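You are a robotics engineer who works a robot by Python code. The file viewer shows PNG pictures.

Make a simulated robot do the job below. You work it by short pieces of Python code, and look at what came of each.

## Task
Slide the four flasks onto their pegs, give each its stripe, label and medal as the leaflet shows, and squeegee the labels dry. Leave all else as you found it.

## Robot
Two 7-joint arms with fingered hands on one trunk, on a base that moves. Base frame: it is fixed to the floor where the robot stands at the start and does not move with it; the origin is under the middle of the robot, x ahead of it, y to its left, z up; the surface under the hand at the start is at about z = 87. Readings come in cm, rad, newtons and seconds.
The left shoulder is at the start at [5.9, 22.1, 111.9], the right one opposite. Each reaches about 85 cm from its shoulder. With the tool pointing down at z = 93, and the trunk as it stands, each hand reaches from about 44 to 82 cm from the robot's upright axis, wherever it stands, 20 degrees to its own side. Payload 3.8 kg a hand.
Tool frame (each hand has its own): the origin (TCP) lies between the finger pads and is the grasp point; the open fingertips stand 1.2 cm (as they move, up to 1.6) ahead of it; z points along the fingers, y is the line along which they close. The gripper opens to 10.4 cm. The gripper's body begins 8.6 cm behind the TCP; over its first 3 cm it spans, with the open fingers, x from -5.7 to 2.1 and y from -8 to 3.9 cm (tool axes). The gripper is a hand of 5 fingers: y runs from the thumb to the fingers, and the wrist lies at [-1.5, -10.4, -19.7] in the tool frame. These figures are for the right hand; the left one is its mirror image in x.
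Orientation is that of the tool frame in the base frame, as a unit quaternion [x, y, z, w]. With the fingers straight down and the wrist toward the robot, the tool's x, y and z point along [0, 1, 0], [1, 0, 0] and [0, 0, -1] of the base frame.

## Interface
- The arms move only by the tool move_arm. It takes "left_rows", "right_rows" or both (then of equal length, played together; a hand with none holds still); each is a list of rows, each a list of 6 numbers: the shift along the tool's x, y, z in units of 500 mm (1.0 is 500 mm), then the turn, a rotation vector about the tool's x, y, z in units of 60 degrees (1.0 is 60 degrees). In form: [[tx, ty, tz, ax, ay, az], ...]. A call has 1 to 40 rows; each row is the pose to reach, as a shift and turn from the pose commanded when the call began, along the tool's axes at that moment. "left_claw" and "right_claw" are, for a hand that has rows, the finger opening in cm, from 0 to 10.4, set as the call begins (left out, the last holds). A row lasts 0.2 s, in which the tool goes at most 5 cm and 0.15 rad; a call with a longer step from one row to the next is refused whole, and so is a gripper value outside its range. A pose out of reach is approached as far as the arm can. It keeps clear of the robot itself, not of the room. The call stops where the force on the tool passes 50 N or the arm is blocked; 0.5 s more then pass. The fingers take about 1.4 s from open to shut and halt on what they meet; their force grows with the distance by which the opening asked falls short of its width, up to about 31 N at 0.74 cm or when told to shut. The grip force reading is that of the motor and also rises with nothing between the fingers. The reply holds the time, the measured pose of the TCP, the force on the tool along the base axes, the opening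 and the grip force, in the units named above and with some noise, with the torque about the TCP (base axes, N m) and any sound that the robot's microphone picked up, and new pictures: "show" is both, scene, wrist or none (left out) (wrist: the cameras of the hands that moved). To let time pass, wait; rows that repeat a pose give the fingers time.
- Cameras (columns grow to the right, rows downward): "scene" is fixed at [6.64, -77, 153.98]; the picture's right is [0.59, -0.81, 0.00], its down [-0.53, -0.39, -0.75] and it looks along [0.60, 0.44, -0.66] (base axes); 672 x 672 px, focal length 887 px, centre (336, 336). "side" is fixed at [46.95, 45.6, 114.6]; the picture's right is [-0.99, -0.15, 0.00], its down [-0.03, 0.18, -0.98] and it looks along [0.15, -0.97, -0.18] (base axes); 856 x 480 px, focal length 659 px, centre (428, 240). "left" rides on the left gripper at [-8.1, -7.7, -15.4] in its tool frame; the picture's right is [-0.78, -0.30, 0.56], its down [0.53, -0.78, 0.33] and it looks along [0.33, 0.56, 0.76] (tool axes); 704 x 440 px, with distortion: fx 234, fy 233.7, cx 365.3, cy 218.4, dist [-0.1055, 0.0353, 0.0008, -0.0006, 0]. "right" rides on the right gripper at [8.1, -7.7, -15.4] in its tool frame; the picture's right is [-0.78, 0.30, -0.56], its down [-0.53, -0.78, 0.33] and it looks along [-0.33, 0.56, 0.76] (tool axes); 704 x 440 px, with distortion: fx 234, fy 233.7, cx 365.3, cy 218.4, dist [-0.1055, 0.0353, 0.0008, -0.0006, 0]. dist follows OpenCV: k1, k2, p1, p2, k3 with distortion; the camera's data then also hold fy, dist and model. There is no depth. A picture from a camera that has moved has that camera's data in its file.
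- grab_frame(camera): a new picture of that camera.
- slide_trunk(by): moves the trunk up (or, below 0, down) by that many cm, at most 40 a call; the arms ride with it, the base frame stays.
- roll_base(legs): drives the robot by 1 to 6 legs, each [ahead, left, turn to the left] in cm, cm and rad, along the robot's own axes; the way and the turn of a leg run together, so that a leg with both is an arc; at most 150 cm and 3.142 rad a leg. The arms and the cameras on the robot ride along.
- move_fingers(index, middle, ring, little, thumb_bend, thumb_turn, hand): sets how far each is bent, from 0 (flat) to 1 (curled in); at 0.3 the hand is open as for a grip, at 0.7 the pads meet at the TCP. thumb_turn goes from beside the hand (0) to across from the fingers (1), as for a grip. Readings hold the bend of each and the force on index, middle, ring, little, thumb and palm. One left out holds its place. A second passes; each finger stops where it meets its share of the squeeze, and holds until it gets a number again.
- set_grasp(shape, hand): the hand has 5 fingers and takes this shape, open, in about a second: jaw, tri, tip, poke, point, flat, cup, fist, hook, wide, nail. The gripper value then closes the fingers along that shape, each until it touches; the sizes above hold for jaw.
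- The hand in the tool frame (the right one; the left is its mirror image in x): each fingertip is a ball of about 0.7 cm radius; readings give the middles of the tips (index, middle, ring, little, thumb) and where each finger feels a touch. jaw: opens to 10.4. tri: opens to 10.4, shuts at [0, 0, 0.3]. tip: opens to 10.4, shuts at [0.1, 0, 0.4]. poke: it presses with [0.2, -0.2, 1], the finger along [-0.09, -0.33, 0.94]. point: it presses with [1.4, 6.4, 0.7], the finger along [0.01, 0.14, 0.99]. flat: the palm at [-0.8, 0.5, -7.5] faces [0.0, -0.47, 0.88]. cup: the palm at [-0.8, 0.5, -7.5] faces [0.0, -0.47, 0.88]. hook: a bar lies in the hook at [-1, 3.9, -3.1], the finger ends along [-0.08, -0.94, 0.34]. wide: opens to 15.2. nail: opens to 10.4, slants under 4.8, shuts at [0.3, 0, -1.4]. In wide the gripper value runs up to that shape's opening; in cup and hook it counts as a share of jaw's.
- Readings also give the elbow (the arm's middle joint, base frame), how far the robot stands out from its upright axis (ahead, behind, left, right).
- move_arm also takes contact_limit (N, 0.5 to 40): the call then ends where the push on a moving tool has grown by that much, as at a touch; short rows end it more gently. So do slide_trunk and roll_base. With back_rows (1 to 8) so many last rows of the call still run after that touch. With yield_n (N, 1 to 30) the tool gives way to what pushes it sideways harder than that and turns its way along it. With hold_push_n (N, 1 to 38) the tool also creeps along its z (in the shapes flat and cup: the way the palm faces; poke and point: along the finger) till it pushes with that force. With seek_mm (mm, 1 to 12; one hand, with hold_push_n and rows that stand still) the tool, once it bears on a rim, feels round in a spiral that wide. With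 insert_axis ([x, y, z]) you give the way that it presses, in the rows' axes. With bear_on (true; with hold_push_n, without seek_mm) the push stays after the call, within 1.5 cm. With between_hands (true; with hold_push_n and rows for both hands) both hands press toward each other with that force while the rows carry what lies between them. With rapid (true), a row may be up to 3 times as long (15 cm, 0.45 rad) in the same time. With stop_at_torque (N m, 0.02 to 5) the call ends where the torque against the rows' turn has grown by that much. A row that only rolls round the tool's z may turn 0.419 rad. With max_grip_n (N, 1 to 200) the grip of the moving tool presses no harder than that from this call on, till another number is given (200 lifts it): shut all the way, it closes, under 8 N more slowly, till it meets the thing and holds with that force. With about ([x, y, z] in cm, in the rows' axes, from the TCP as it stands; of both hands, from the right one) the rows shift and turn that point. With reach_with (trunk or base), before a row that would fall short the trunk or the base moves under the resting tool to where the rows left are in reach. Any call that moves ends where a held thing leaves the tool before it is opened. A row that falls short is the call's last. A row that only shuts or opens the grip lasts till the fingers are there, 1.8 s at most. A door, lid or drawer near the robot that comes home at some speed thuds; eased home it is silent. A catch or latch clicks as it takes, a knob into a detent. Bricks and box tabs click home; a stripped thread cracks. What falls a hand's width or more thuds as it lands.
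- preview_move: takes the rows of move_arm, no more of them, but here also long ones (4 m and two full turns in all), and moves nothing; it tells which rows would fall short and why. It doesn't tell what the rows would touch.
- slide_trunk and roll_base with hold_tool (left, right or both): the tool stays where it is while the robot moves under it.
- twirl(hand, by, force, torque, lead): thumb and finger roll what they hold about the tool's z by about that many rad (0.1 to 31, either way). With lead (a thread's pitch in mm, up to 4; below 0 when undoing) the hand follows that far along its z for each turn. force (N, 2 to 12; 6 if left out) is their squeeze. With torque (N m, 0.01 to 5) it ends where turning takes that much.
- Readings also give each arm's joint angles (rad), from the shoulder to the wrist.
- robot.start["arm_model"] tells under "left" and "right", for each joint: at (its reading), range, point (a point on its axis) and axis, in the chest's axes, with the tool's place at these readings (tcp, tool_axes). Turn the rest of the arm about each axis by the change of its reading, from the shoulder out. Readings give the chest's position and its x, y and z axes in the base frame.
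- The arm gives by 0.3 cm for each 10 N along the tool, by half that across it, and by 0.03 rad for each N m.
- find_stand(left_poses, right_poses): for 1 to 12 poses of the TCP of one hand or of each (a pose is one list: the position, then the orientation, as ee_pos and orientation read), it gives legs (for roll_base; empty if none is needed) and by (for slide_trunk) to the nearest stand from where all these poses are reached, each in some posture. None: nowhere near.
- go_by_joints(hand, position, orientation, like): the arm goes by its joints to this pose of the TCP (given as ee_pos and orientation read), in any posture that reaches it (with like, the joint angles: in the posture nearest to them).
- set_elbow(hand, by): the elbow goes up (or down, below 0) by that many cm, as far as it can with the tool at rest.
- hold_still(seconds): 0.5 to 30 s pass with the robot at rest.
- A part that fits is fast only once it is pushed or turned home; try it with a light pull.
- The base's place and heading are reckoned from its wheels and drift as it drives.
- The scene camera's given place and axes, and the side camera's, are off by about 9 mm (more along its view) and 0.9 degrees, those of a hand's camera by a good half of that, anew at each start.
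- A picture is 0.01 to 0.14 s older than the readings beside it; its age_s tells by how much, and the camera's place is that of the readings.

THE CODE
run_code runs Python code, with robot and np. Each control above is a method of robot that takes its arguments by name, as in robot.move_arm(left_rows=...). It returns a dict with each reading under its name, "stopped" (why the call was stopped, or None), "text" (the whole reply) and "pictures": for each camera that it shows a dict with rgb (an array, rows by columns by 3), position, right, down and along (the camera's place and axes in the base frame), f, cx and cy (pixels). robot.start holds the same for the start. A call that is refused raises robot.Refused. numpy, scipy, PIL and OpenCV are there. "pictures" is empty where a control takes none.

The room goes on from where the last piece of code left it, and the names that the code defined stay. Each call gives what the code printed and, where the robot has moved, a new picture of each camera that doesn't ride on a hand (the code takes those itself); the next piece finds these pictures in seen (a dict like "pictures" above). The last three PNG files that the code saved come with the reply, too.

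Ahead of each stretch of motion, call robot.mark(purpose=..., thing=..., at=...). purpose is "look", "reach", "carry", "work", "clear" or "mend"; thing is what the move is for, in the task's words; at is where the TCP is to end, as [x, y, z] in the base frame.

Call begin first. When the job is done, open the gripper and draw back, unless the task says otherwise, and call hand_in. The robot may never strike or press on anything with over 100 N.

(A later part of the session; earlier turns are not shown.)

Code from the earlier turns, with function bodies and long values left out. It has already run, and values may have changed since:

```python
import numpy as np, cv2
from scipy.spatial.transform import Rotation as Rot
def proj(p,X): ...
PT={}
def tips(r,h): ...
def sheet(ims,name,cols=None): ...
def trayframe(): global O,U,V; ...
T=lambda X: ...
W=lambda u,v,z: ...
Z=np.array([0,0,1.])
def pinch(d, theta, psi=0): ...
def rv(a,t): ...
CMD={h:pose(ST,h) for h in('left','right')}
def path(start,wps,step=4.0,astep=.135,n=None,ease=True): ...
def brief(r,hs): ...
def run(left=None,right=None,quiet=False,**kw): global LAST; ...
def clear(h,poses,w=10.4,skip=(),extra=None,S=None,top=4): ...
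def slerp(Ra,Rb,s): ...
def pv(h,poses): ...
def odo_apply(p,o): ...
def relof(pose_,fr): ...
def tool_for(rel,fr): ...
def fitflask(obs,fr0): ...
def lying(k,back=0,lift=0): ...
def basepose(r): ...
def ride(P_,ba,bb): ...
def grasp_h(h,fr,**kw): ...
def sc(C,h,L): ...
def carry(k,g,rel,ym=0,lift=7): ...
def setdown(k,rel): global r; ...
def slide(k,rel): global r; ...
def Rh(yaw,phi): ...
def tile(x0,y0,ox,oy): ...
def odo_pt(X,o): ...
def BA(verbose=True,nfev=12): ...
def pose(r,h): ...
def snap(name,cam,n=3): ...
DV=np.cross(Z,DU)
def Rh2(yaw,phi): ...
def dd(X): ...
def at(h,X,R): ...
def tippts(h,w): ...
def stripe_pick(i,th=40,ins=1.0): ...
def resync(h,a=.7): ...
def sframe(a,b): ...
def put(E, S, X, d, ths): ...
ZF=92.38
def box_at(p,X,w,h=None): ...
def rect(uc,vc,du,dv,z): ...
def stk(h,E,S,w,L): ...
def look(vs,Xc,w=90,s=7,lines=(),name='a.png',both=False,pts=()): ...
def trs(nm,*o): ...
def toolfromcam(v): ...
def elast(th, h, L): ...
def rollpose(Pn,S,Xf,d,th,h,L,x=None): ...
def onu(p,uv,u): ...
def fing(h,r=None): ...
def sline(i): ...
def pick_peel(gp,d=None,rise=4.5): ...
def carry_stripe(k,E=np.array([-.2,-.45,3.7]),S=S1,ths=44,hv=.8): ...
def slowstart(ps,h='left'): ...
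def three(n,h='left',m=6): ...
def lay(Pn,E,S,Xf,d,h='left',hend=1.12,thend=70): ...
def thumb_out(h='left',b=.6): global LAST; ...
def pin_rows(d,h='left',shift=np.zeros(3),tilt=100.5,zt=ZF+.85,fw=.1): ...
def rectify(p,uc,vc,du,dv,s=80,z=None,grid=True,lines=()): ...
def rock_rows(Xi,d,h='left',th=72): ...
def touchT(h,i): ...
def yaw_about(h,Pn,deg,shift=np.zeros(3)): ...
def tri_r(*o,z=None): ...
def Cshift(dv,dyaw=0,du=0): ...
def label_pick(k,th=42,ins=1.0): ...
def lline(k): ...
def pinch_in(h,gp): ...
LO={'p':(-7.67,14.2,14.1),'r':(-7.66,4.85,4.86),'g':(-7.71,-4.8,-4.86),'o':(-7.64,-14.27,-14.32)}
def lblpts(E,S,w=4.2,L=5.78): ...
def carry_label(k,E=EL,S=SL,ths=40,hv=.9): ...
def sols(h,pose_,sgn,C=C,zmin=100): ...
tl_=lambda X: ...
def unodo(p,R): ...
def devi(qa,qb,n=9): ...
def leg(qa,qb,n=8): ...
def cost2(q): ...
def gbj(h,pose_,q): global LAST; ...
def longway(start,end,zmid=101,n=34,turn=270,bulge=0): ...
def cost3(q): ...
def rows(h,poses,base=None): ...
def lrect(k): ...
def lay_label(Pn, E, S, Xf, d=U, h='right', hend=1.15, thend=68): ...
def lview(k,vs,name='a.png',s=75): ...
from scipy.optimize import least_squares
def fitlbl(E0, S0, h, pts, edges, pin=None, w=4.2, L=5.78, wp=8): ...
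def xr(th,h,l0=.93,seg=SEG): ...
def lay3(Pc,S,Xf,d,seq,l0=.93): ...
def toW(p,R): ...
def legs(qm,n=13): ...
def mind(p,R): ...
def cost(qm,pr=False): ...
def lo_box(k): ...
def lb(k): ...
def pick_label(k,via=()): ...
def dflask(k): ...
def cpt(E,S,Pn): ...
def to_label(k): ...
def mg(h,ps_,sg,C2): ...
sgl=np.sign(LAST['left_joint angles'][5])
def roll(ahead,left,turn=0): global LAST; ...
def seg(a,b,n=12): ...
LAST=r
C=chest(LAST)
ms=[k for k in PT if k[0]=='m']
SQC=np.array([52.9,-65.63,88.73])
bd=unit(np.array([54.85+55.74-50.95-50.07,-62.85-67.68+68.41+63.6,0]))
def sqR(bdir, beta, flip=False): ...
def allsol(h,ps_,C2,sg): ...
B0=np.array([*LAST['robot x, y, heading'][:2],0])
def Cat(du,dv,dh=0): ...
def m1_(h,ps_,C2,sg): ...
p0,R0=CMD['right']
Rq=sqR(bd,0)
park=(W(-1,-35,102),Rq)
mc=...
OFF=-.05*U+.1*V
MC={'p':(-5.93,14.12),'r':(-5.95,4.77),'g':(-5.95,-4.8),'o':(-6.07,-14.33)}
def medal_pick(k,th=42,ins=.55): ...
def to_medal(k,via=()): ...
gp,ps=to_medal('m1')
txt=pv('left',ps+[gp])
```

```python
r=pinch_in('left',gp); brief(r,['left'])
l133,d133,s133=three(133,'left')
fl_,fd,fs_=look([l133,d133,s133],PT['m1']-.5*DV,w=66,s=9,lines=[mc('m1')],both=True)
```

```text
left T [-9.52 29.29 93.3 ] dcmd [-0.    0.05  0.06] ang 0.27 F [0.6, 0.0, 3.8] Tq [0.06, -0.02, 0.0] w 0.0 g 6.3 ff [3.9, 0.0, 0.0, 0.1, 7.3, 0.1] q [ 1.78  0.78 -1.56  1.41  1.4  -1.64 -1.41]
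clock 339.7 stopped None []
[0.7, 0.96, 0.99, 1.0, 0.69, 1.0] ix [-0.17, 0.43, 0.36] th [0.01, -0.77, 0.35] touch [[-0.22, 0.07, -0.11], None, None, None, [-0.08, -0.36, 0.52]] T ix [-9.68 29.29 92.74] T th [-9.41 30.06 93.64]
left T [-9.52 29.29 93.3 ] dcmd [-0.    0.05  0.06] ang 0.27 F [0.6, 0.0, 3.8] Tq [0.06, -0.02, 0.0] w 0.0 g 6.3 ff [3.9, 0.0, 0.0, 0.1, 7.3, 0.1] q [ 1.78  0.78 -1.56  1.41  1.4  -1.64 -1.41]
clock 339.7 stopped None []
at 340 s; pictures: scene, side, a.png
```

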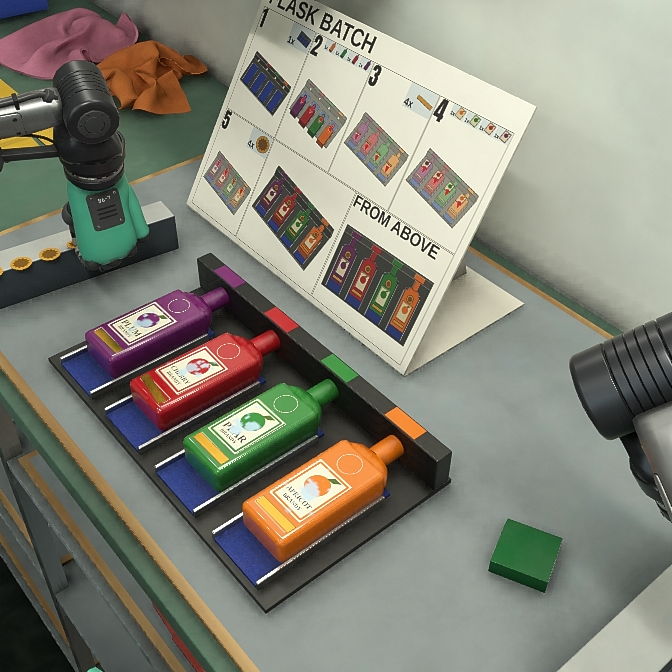

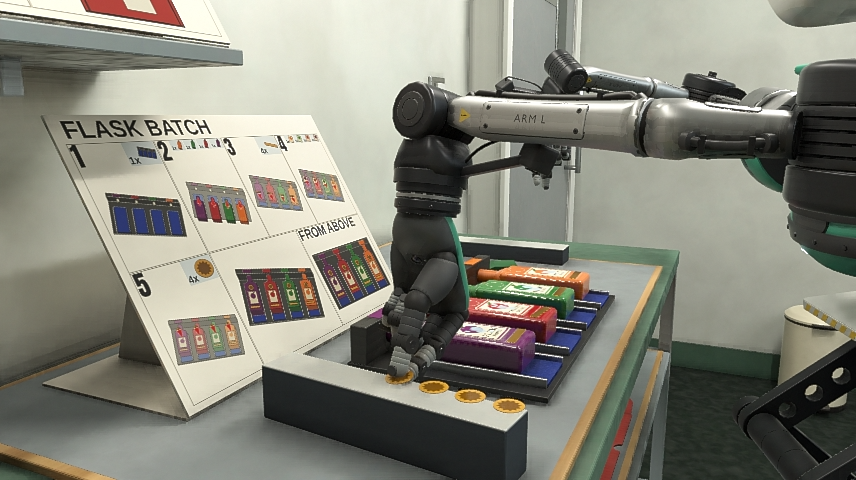

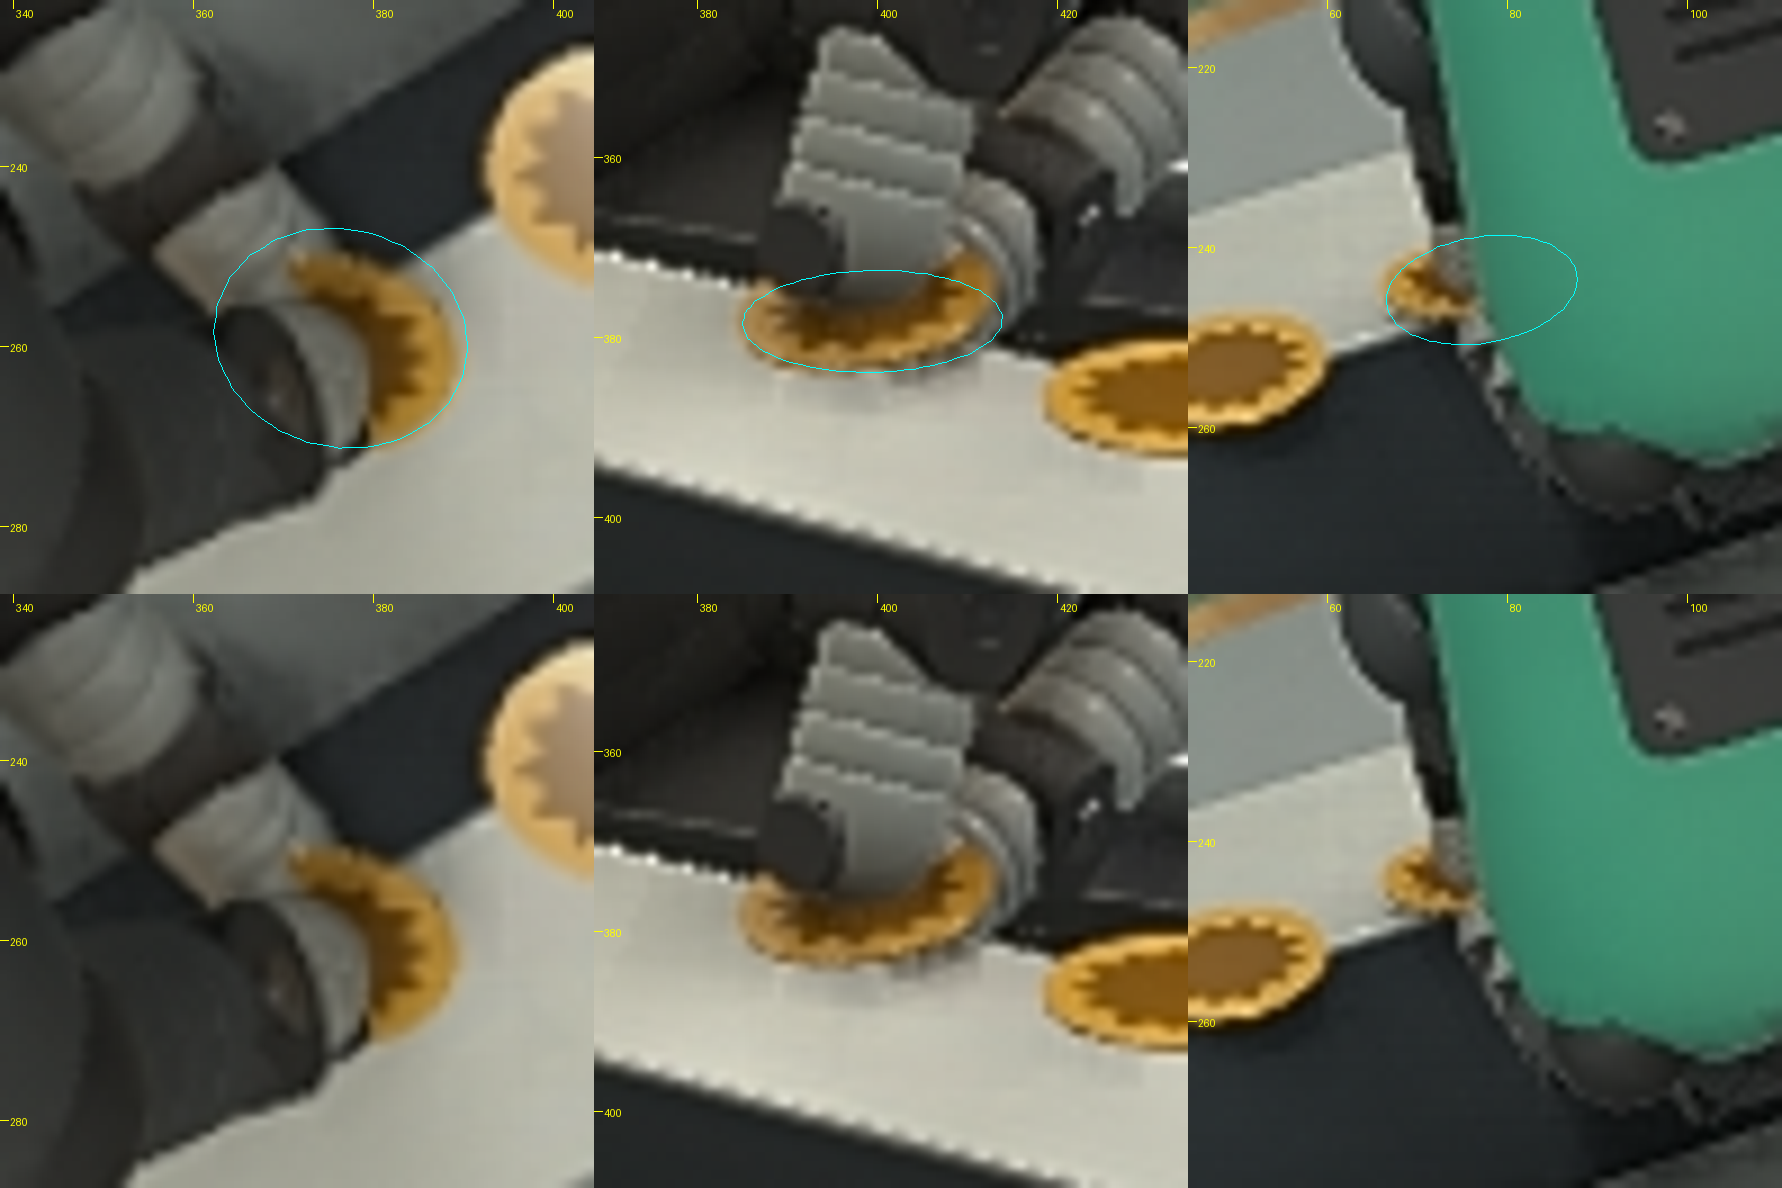

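```python
p0,R0=CMD['left']
peel=[(p0+.05*DV+.35*Z,R0),(p0+.15*DV+.9*Z,R0),(p0+.3*DV+1.7*Z,R0),(p0+.3*DV+2.8*Z,R0)]
robot.mark(purpose='carry',thing='medal for the purple flask',at=W(-5.9,13,93.5).tolist())
r=run(left=peel); fing('left')
l134,d134,s134=three(134,'left')
pL,RL=pose(r,'left')
fl_,fd,fs_=look([l134,d134,s134],pL+RL@np.array([0,-.2,1]),w=66,s=9)
```

```text
left T [-9.45 29.54 96.03] dcmd [ 0.02 -0.01 -0.01] ang 0.09 F [-0.3, -0.2, 0.5] Tq [0.0, 0.02, 0.01] w 0.0 g 5.7 ff [4.4, 0.0, 0.1, 0.0, 4.1, 0.1] q [ 1.81  0.78 -1.53  1.39  1.41 -1.69 -1.43]
clock 340.9 stopped None []
[0.7, 1.0, 1.0, 1.0, 0.71, 1.0] ix [-0.17, 0.43, 0.36] th [0.0, -0.71, 0.22] touch [[-0.09, 0.05, 0.31], None, None, None, [-0.06, -0.17, 0.37]] T ix [-9.62 29.54 95.47] T th [-9.37 30.17 96.41]
at 341 s; pictures: scene, side, a.png
```

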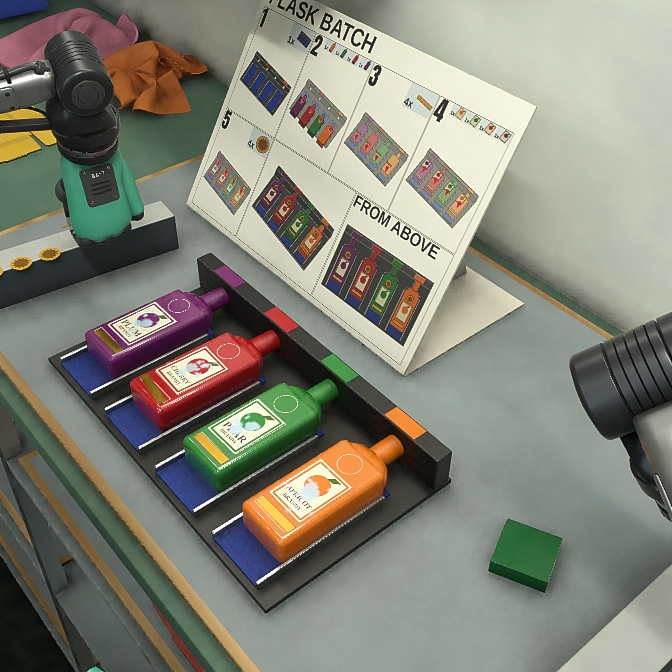

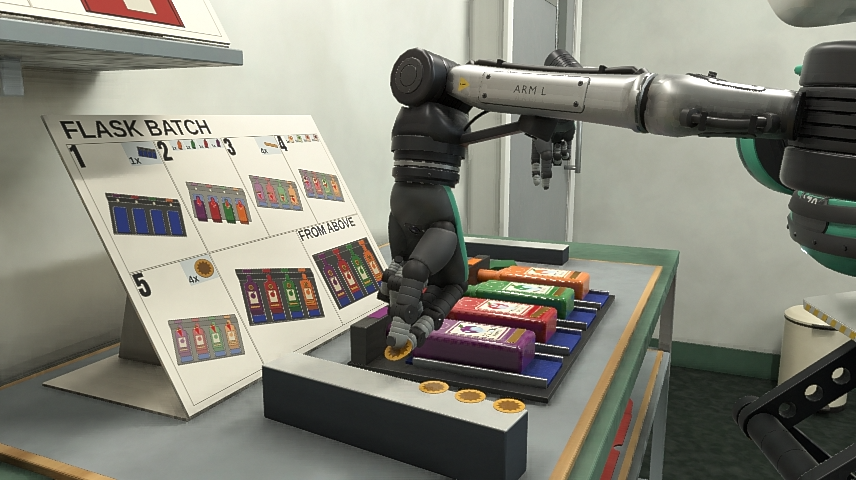

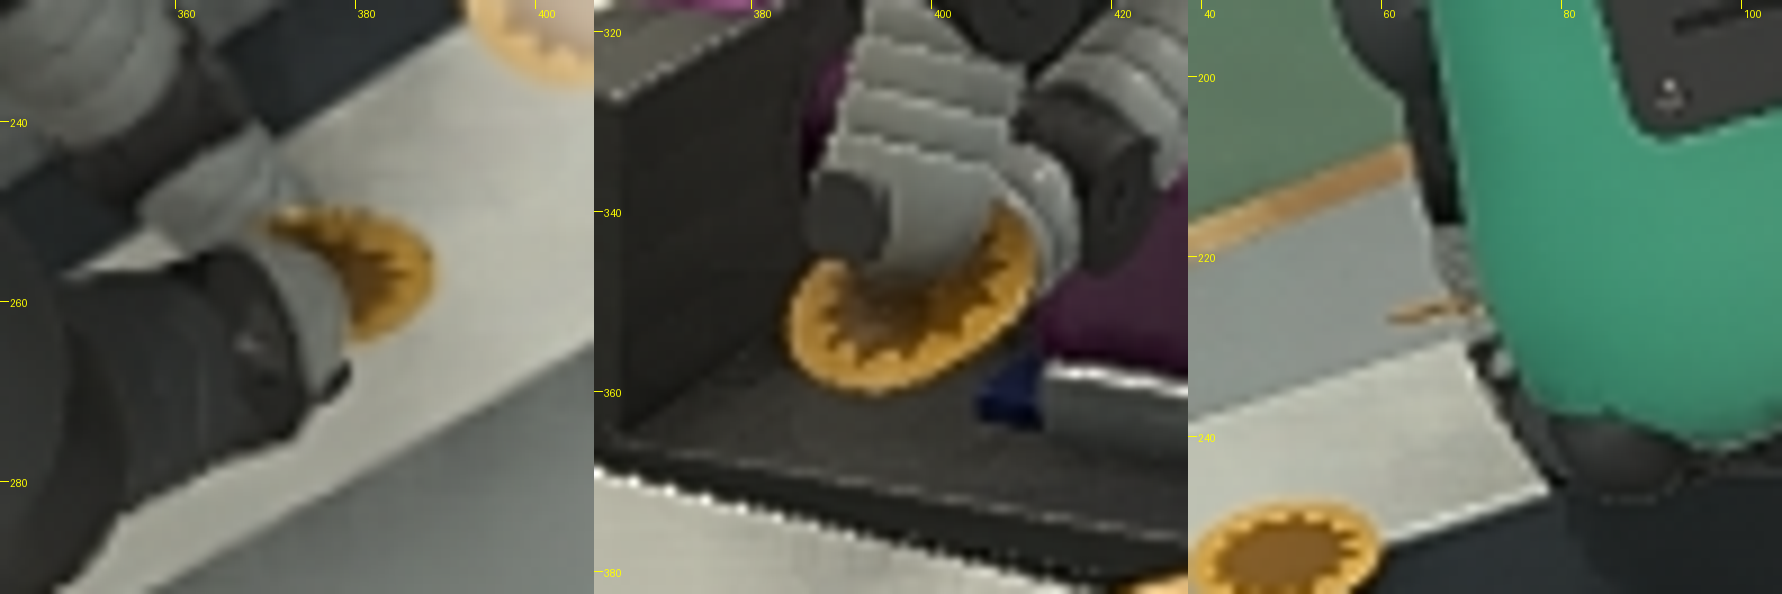

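```python
def ring(c,S,rr=1.2,n=73): a=np.linspace(0,2*np.pi,n); return c+rr*(np.outer(np.cos(a),S[:,0])+np.outer(np.sin(a),S[:,2]))
def fitmed(c0,S0,obs,pin,h='left'):
    p,R=pose(LAST,h)
    def mk(x): return c0+x[:3],S0@Rot.from_rotvec([x[3],0,x[4]]).as_matrix()
    def res(x):
        c,S=mk(x); Xw=p+ring(c,S,n=241)@R.T; o=[]
        for pic,uvs in obs:
            q=proj(pic,Xw)
            for uv in uvs: o.append(np.linalg.norm(q-np.array(uv).ravel(),axis=1).min())
        o.append(8*(pin-c)@S[:,1]); o+=list(x[:3]*.3)+list(x[3:]*1.); return np.array(o)
    s=least_squares(res,np.zeros(5),diff_step=None,x_scale=.1); c,S=mk(s.x); print('res',res(s.x).round(1))
    print('c',c.round(2),'b',S[:,0].round(2),'a',S[:,2].round(2),'pinch->centre',((c-pin)@S[:,2]).round(2),'side',((pin-c)@S[:,0]).round(2),'T',T(p+R@c).round(2)); return c,S
def mring(c,S,h='left'): p,R=pose(LAST,h); return list(p+ring(c,S,n=37)@R.T)
Pm=np.array([-.08,-.07,.33])
cm,Sm=fitmed(np.array([-.1,-.1,1.0]),np.eye(3),[(l134,[fl_(*x) for x in ((330,207),(400,222),(436,270),(405,320),(352,343))]),(d134,[fd(*x) for x in ((830,260),(790,310),(800,365),(870,393),(950,368),(1020,300),(1033,250))]),(s134,[fs_(1388,321)])],Pm)
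look([l134,d134,s134],pL+RL@np.array([0,-.2,1]),w=66,s=9,lines=[mring(cm,Sm)]);
```

```text
res [ 1.1  1.4  0.9  0.4  1.2  0.1  0.7  0.3  0.1  0.7  1.4  0.8  1.1 -0.7  0.  -0.  -0.   0.3  0.1]
c [-0.09 -0.13  0.87] b [1.   0.08 0.01] a [ 0.01 -0.26  0.97] pinch->centre 0.53 side 0.01 T [-9.45 30.27 95.54]
at 341 s; pictures: a.png
```

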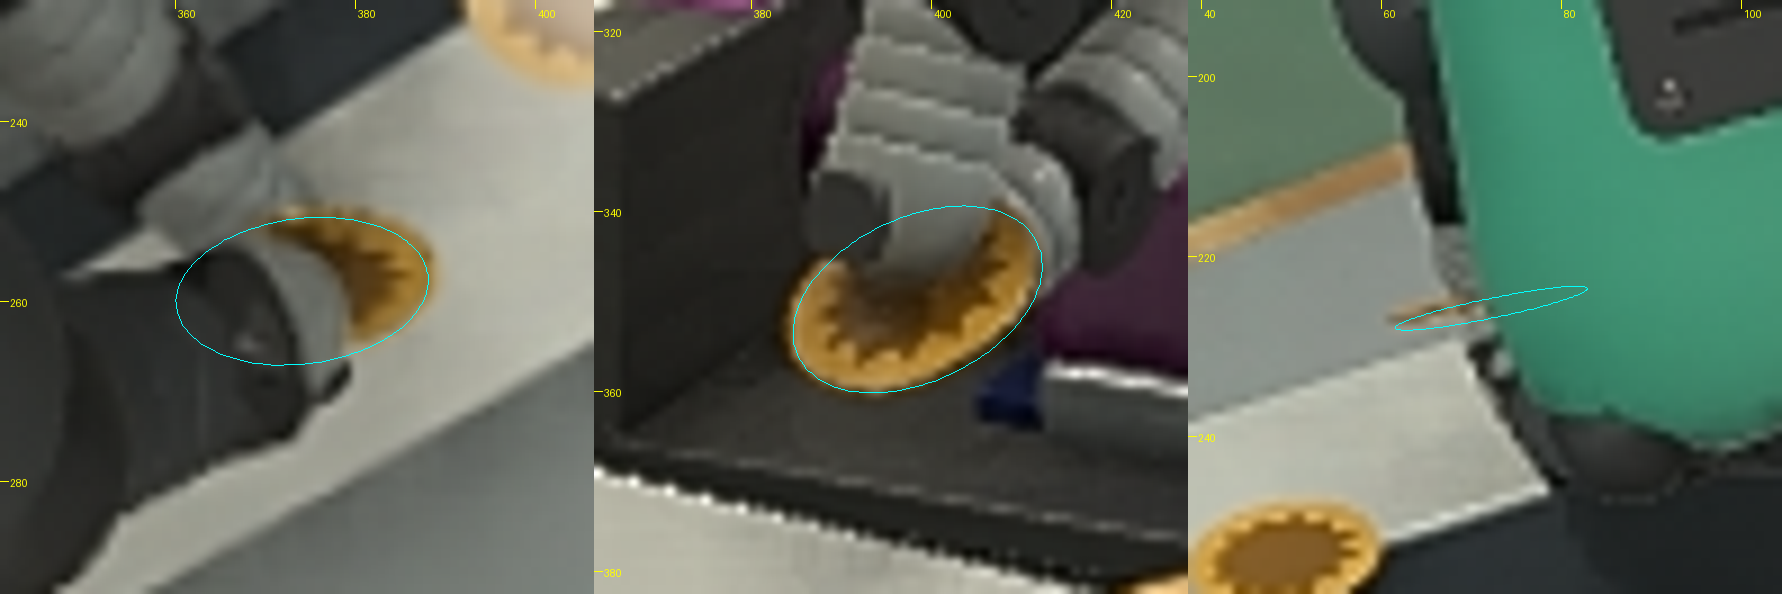

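```python
SM0=sframe([0,-.09,1],[1,.1,0]); LM=1.75
def mhover(k,th=60,hv=.45,S=SM0,P=Pm,L=LM):
    Xf=W(MC[k][0],MC[k][1]+1.2,ZF+.03)+OFF; R=pinch(V,th)@S.T; return (Xf+hv*Z-R@(P+L*S[:,2]),R)
hv=mhover('p',55); p0,R0=CMD['left']; t0=T(p0); t1=T(hv[0])
ps=path(CMD['left'],[(W(-7.5,22,97),slerp(R0,hv[1],.5)),(W(t1[0],t1[1]+1.2,95.8),slerp(R0,hv[1],.95)),hv],step=3.5)
clear('left',ps,S=tippts('left',0)); txt=pv('left',ps+[mhover('p',75),mhover('p',92)]); print(txt)
if 'every row' in txt:
    r=run(left=ps); fing('left')
    l135,d135,s135=three(135,'left'); pL,RL=pose(r,'left')
    def circ(k,rr=1.15): return [W(MC[k][0]+rr*np.cos(a),MC[k][1]+rr*np.sin(a),ZF) for a in np.linspace(0,2*np.pi,37)]
    fl_,fd,fs_=look([l135,d135,s135],pL+RL@np.array([0,-.2,1.2]),w=60,s=10,lines=[mring(Pm+.55*SM0[:,2],SM0),circ('p')],both=True)
```

```text
clear left 7 rows [(0.81, 'fp', 6, (-0.0, 0.7, 0.4)), (2.18, 'np', 6, (-0.0, 0.7, 0.4)), (2.73, 'disp', 0, (-0.0, 0.7, 0.4)), (3.49, 'tray', 6, (-0.0, 0.7, 0.4))]
every row is in reach
left T [-5.89 14.25 94.43] dcmd [ 0.02  0.05 -0.12] ang 0.16 F [-0.3, 0.2, 0.3] Tq [-0.05, 0.02, -0.01] w 0.0 g 6.0 ff [4.6, 0.1, 0.1, 0.0, 4.3, 0.1] q [ 1.74  0.57 -1.44  1.32  1.62 -1.59 -1.06]
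clock 342.8 stopped None []
[0.7, 1.0, 1.0, 1.0, 0.71, 1.0] ix [-0.17, 0.43, 0.36] th [0.03, -0.7, 0.16] touch [[-0.06, 0.06, 0.29], None, None, None, [-0.11, -0.08, 0.38]] T ix [-6.02 14.05 93.9 ] T th [-5.93 14.94 94.64]
at 343 s; pictures: scene, side, a.png
```

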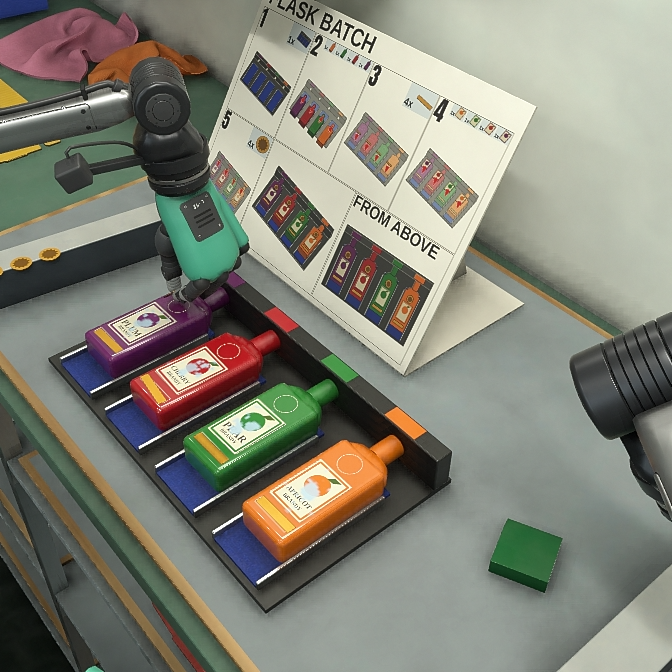

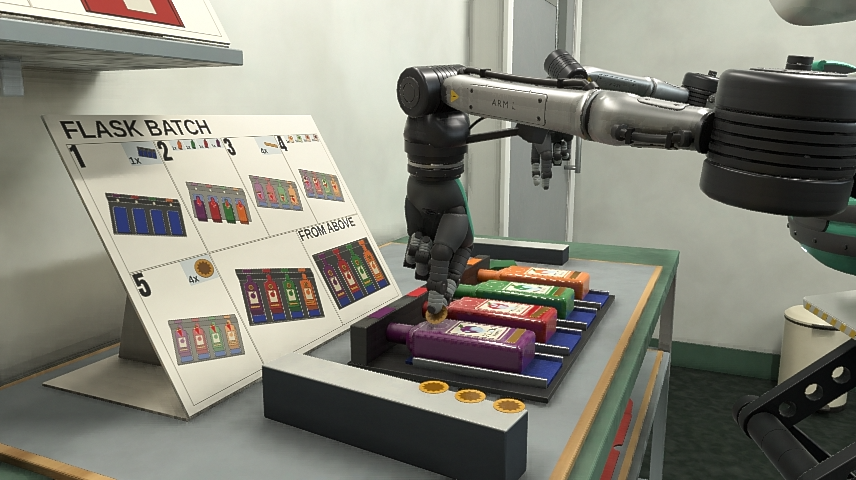

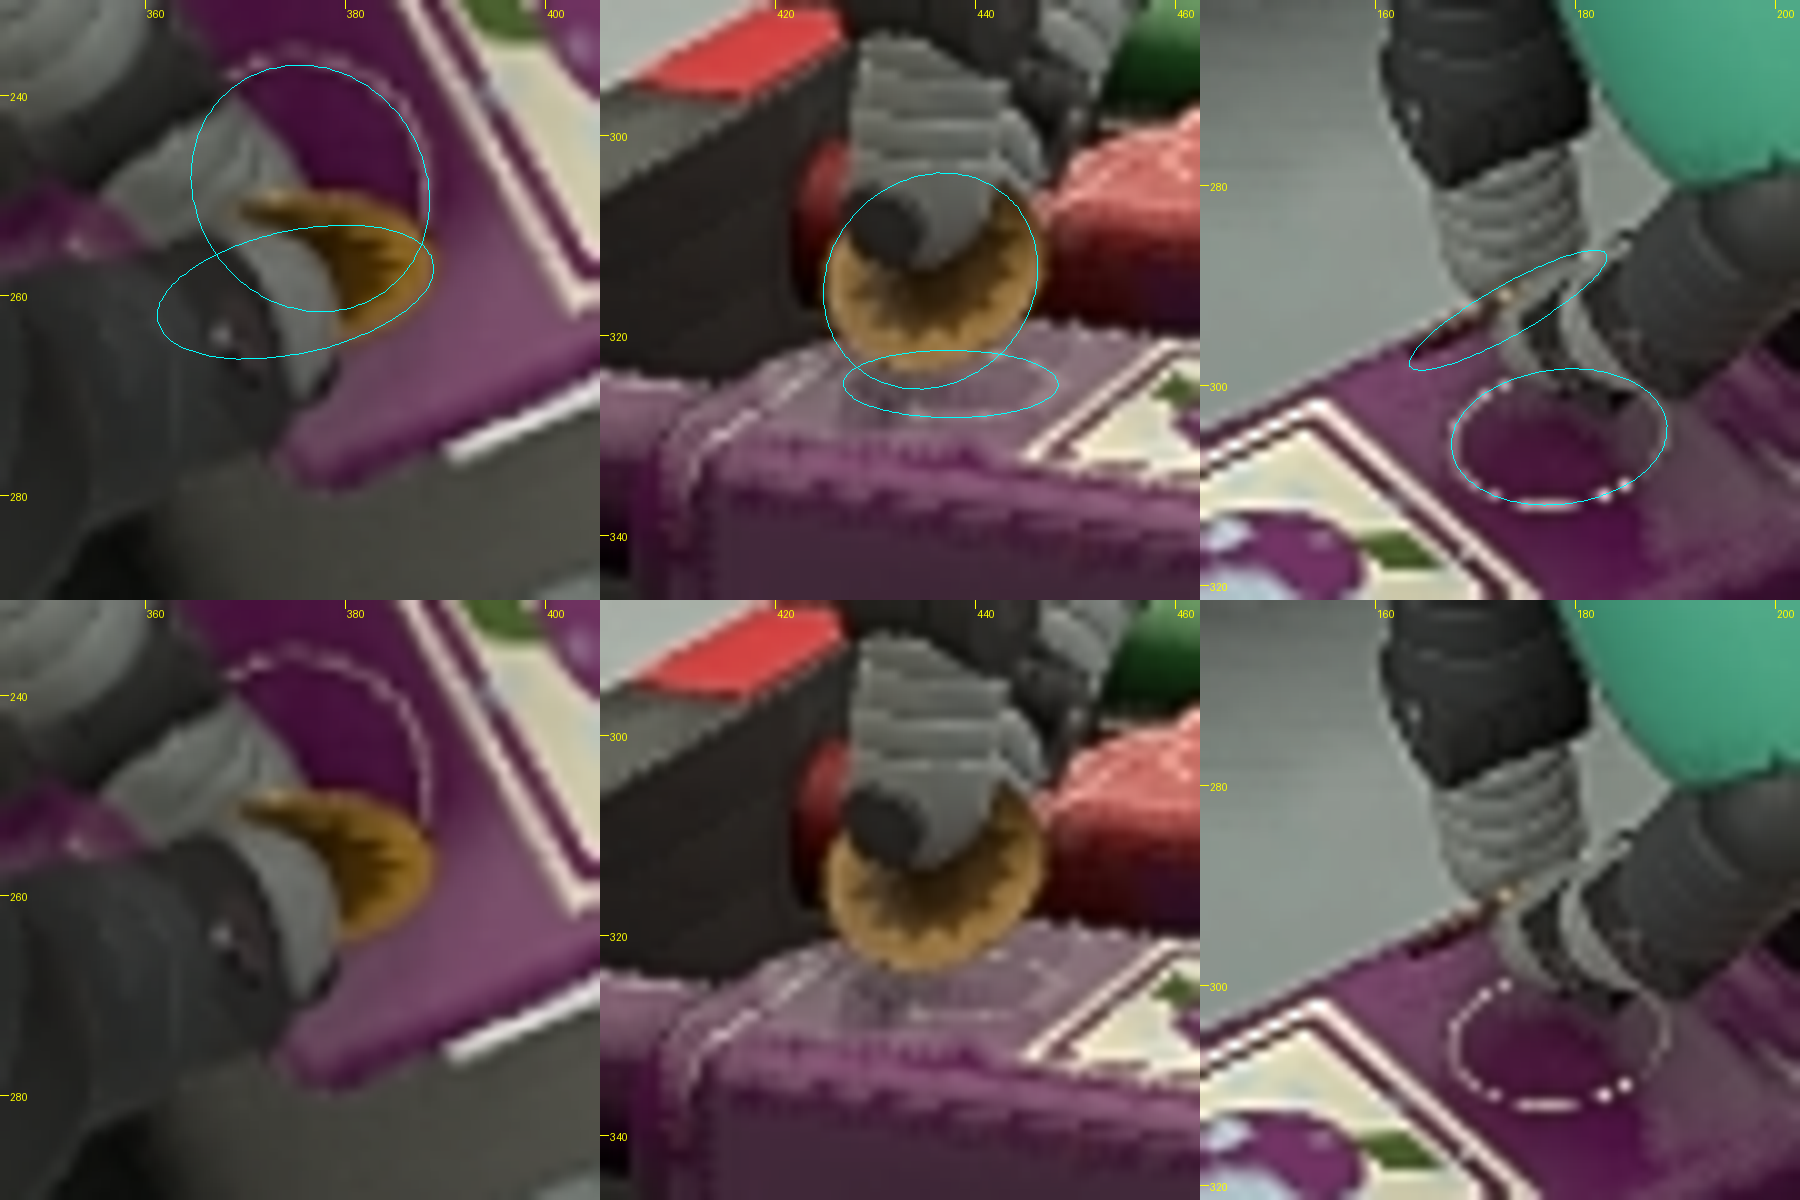

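```python
def mroll(Xf,seq,S=SM0,P=Pm): return [rollpose(P,S,Xf,V,th,h,0,x=x) for th,h,x in seq]
XfM=W(MC['p'][0]+.07,MC['p'][1]+1.2,ZF+.03)+OFF
resync('left',.6)
ps=mroll(XfM,[(56,1.5,.98),(62,1.27,1.05),(69,1.12,1.12),(76,1.04,1.16),(80,1.0,1.18)])
r=run(left=ps); fing('left'); print(touchT('left',0),touchT('left',4))
l136,d136,s136=three(136,'left'); pL,RL=pose(r,'left')
fl_,fd,fs_=look([l136,d136,s136],W(-5.9,14.3,92.9),w=60,s=10,lines=[circ('p')],both=True)
sheet([rectify(p,-6,14.2,6,6,100) for p in (l136,d136,s136)],'b.png')
```

```text
left T [-5.64 14.06 94.11] dcmd [ 0.15 -0.13  0.38] ang 0.29 F [-0.2, 1.1, 4.3] Tq [0.05, 0.01, -0.03] w 0.0 g 5.8 ff [5.6, 0.1, 0.0, 0.0, 8.6, 0.1] q [ 1.6   0.63 -1.25  1.17  1.9  -1.55 -1.26]
clock 344.3 stopped None []
[0.7, 1.0, 1.0, 1.0, 0.71, 1.0] ix [-0.18, 0.48, 0.42] th [0.03, -0.7, 0.16] touch [[-0.08, 0.21, -0.19], None, None, None, [-0.04, -0.3, 0.5]] T ix [-5.77 13.61 93.65] T th [-5.68 14.77 94.01]
[-5.7  13.83 94.28] [-5.71 14.4  93.64]
at 344 s; pictures: scene, side, a.png, b.png
```

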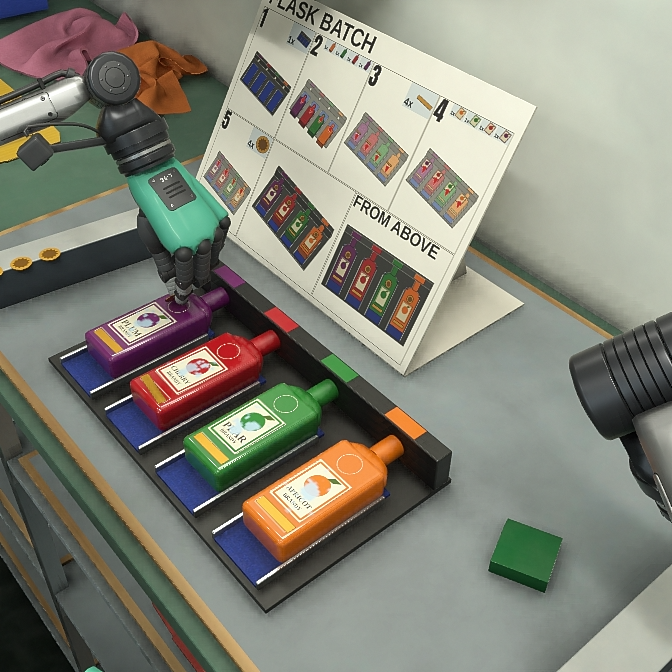

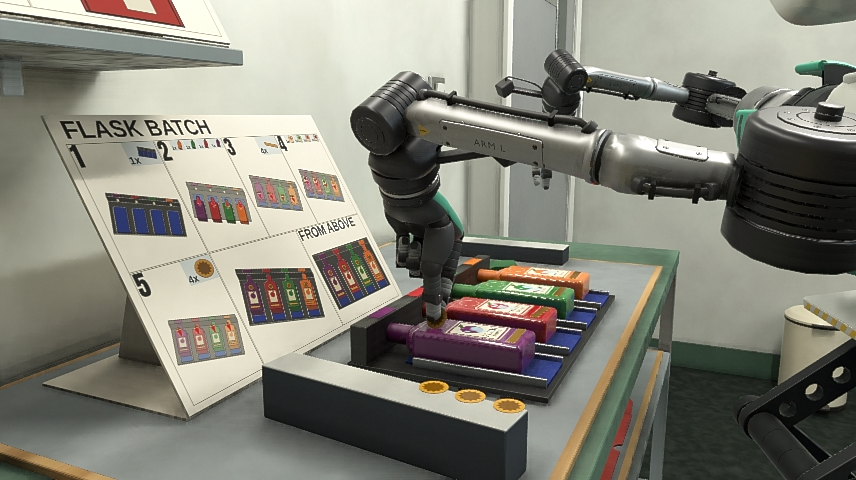

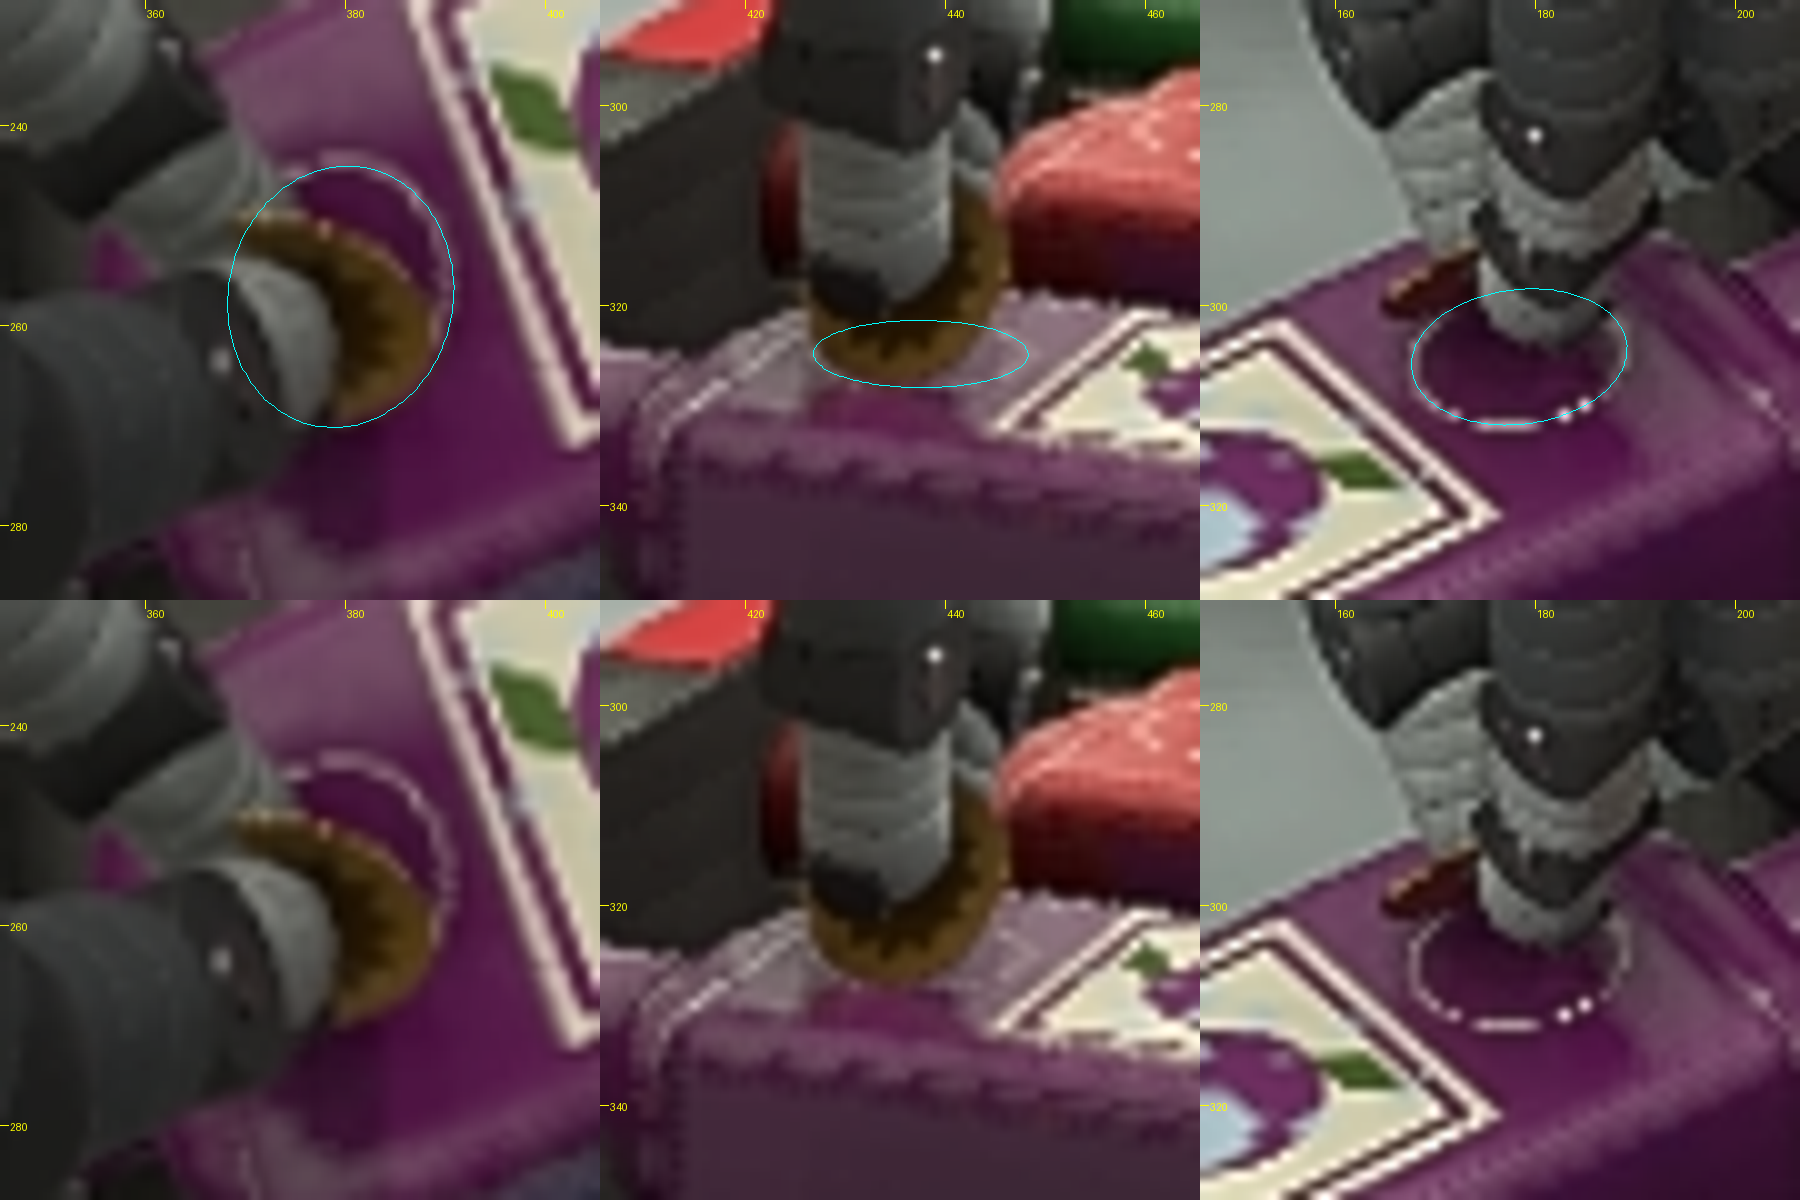

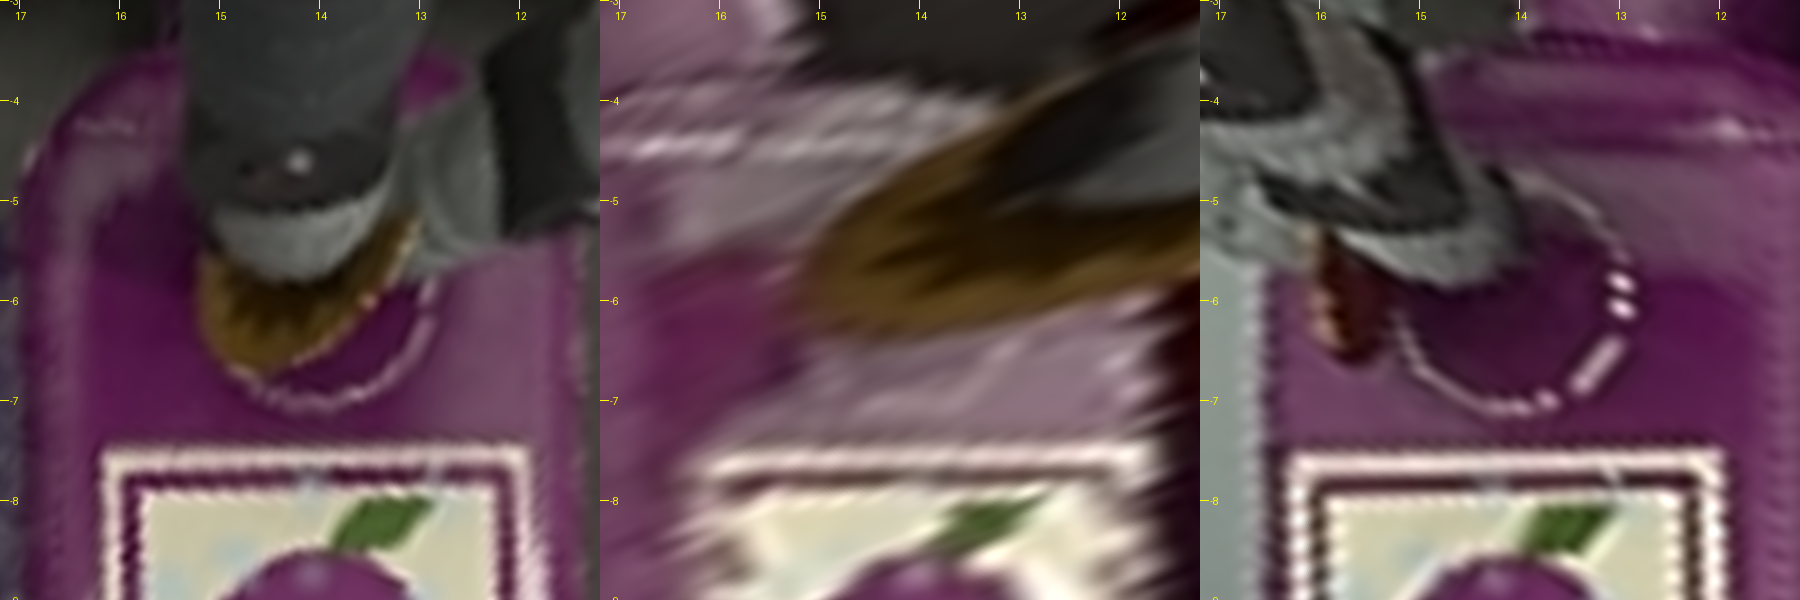

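```python
robot.mark(purpose='work',thing='medal: tip it flat and press it with the thumb',at=W(-5.8,13.7,93.6).tolist())
r=robot.move_fingers(index=.65,hand='left'); LAST=r; fing('left'); brief(r,['left']); print(touchT('left',0),touchT('left',4))
def mview(n,k):
    vs=three(n,'left'); c=W(MC[k][0],MC[k][1]+.2,92.9)
    cv=look(list(vs),c,w=60,s=10)
    sheet([rectify(p,MC[k][0],MC[k][1],6,6,100) for p in vs],'b.png'); return vs
vs=mview(137,'p')
```

```text
[0.65, 1.0, 1.0, 1.0, 0.71, 1.0] ix [0.0, 1.15, 0.52] th [0.03, -0.7, 0.16] touch [[-0.02, 0.66, -0.12], None, None, None, [-0.08, -0.1, 0.81]] T ix [-5.61 13.11 93.25] T th [-5.77 14.91 93.77]
left T [-5.73 14.2  93.87] dcmd [0.1  0.03 0.14] ang 0.22 F [-0.3, 0.2, 0.5] Tq [0.04, -0.02, -0.01] w 0.31 g 0.8 ff [0.5, 0.0, 0.0, 0.0, 0.6, 0.0] q [ 1.59  0.63 -1.25  1.17  1.9  -1.55 -1.26]
clock 345.6 stopped None []
[-5.69 13.54 93.93] [-5.81 14.37 93.07]
at 346 s; pictures: scene, side, a.png, b.png
```

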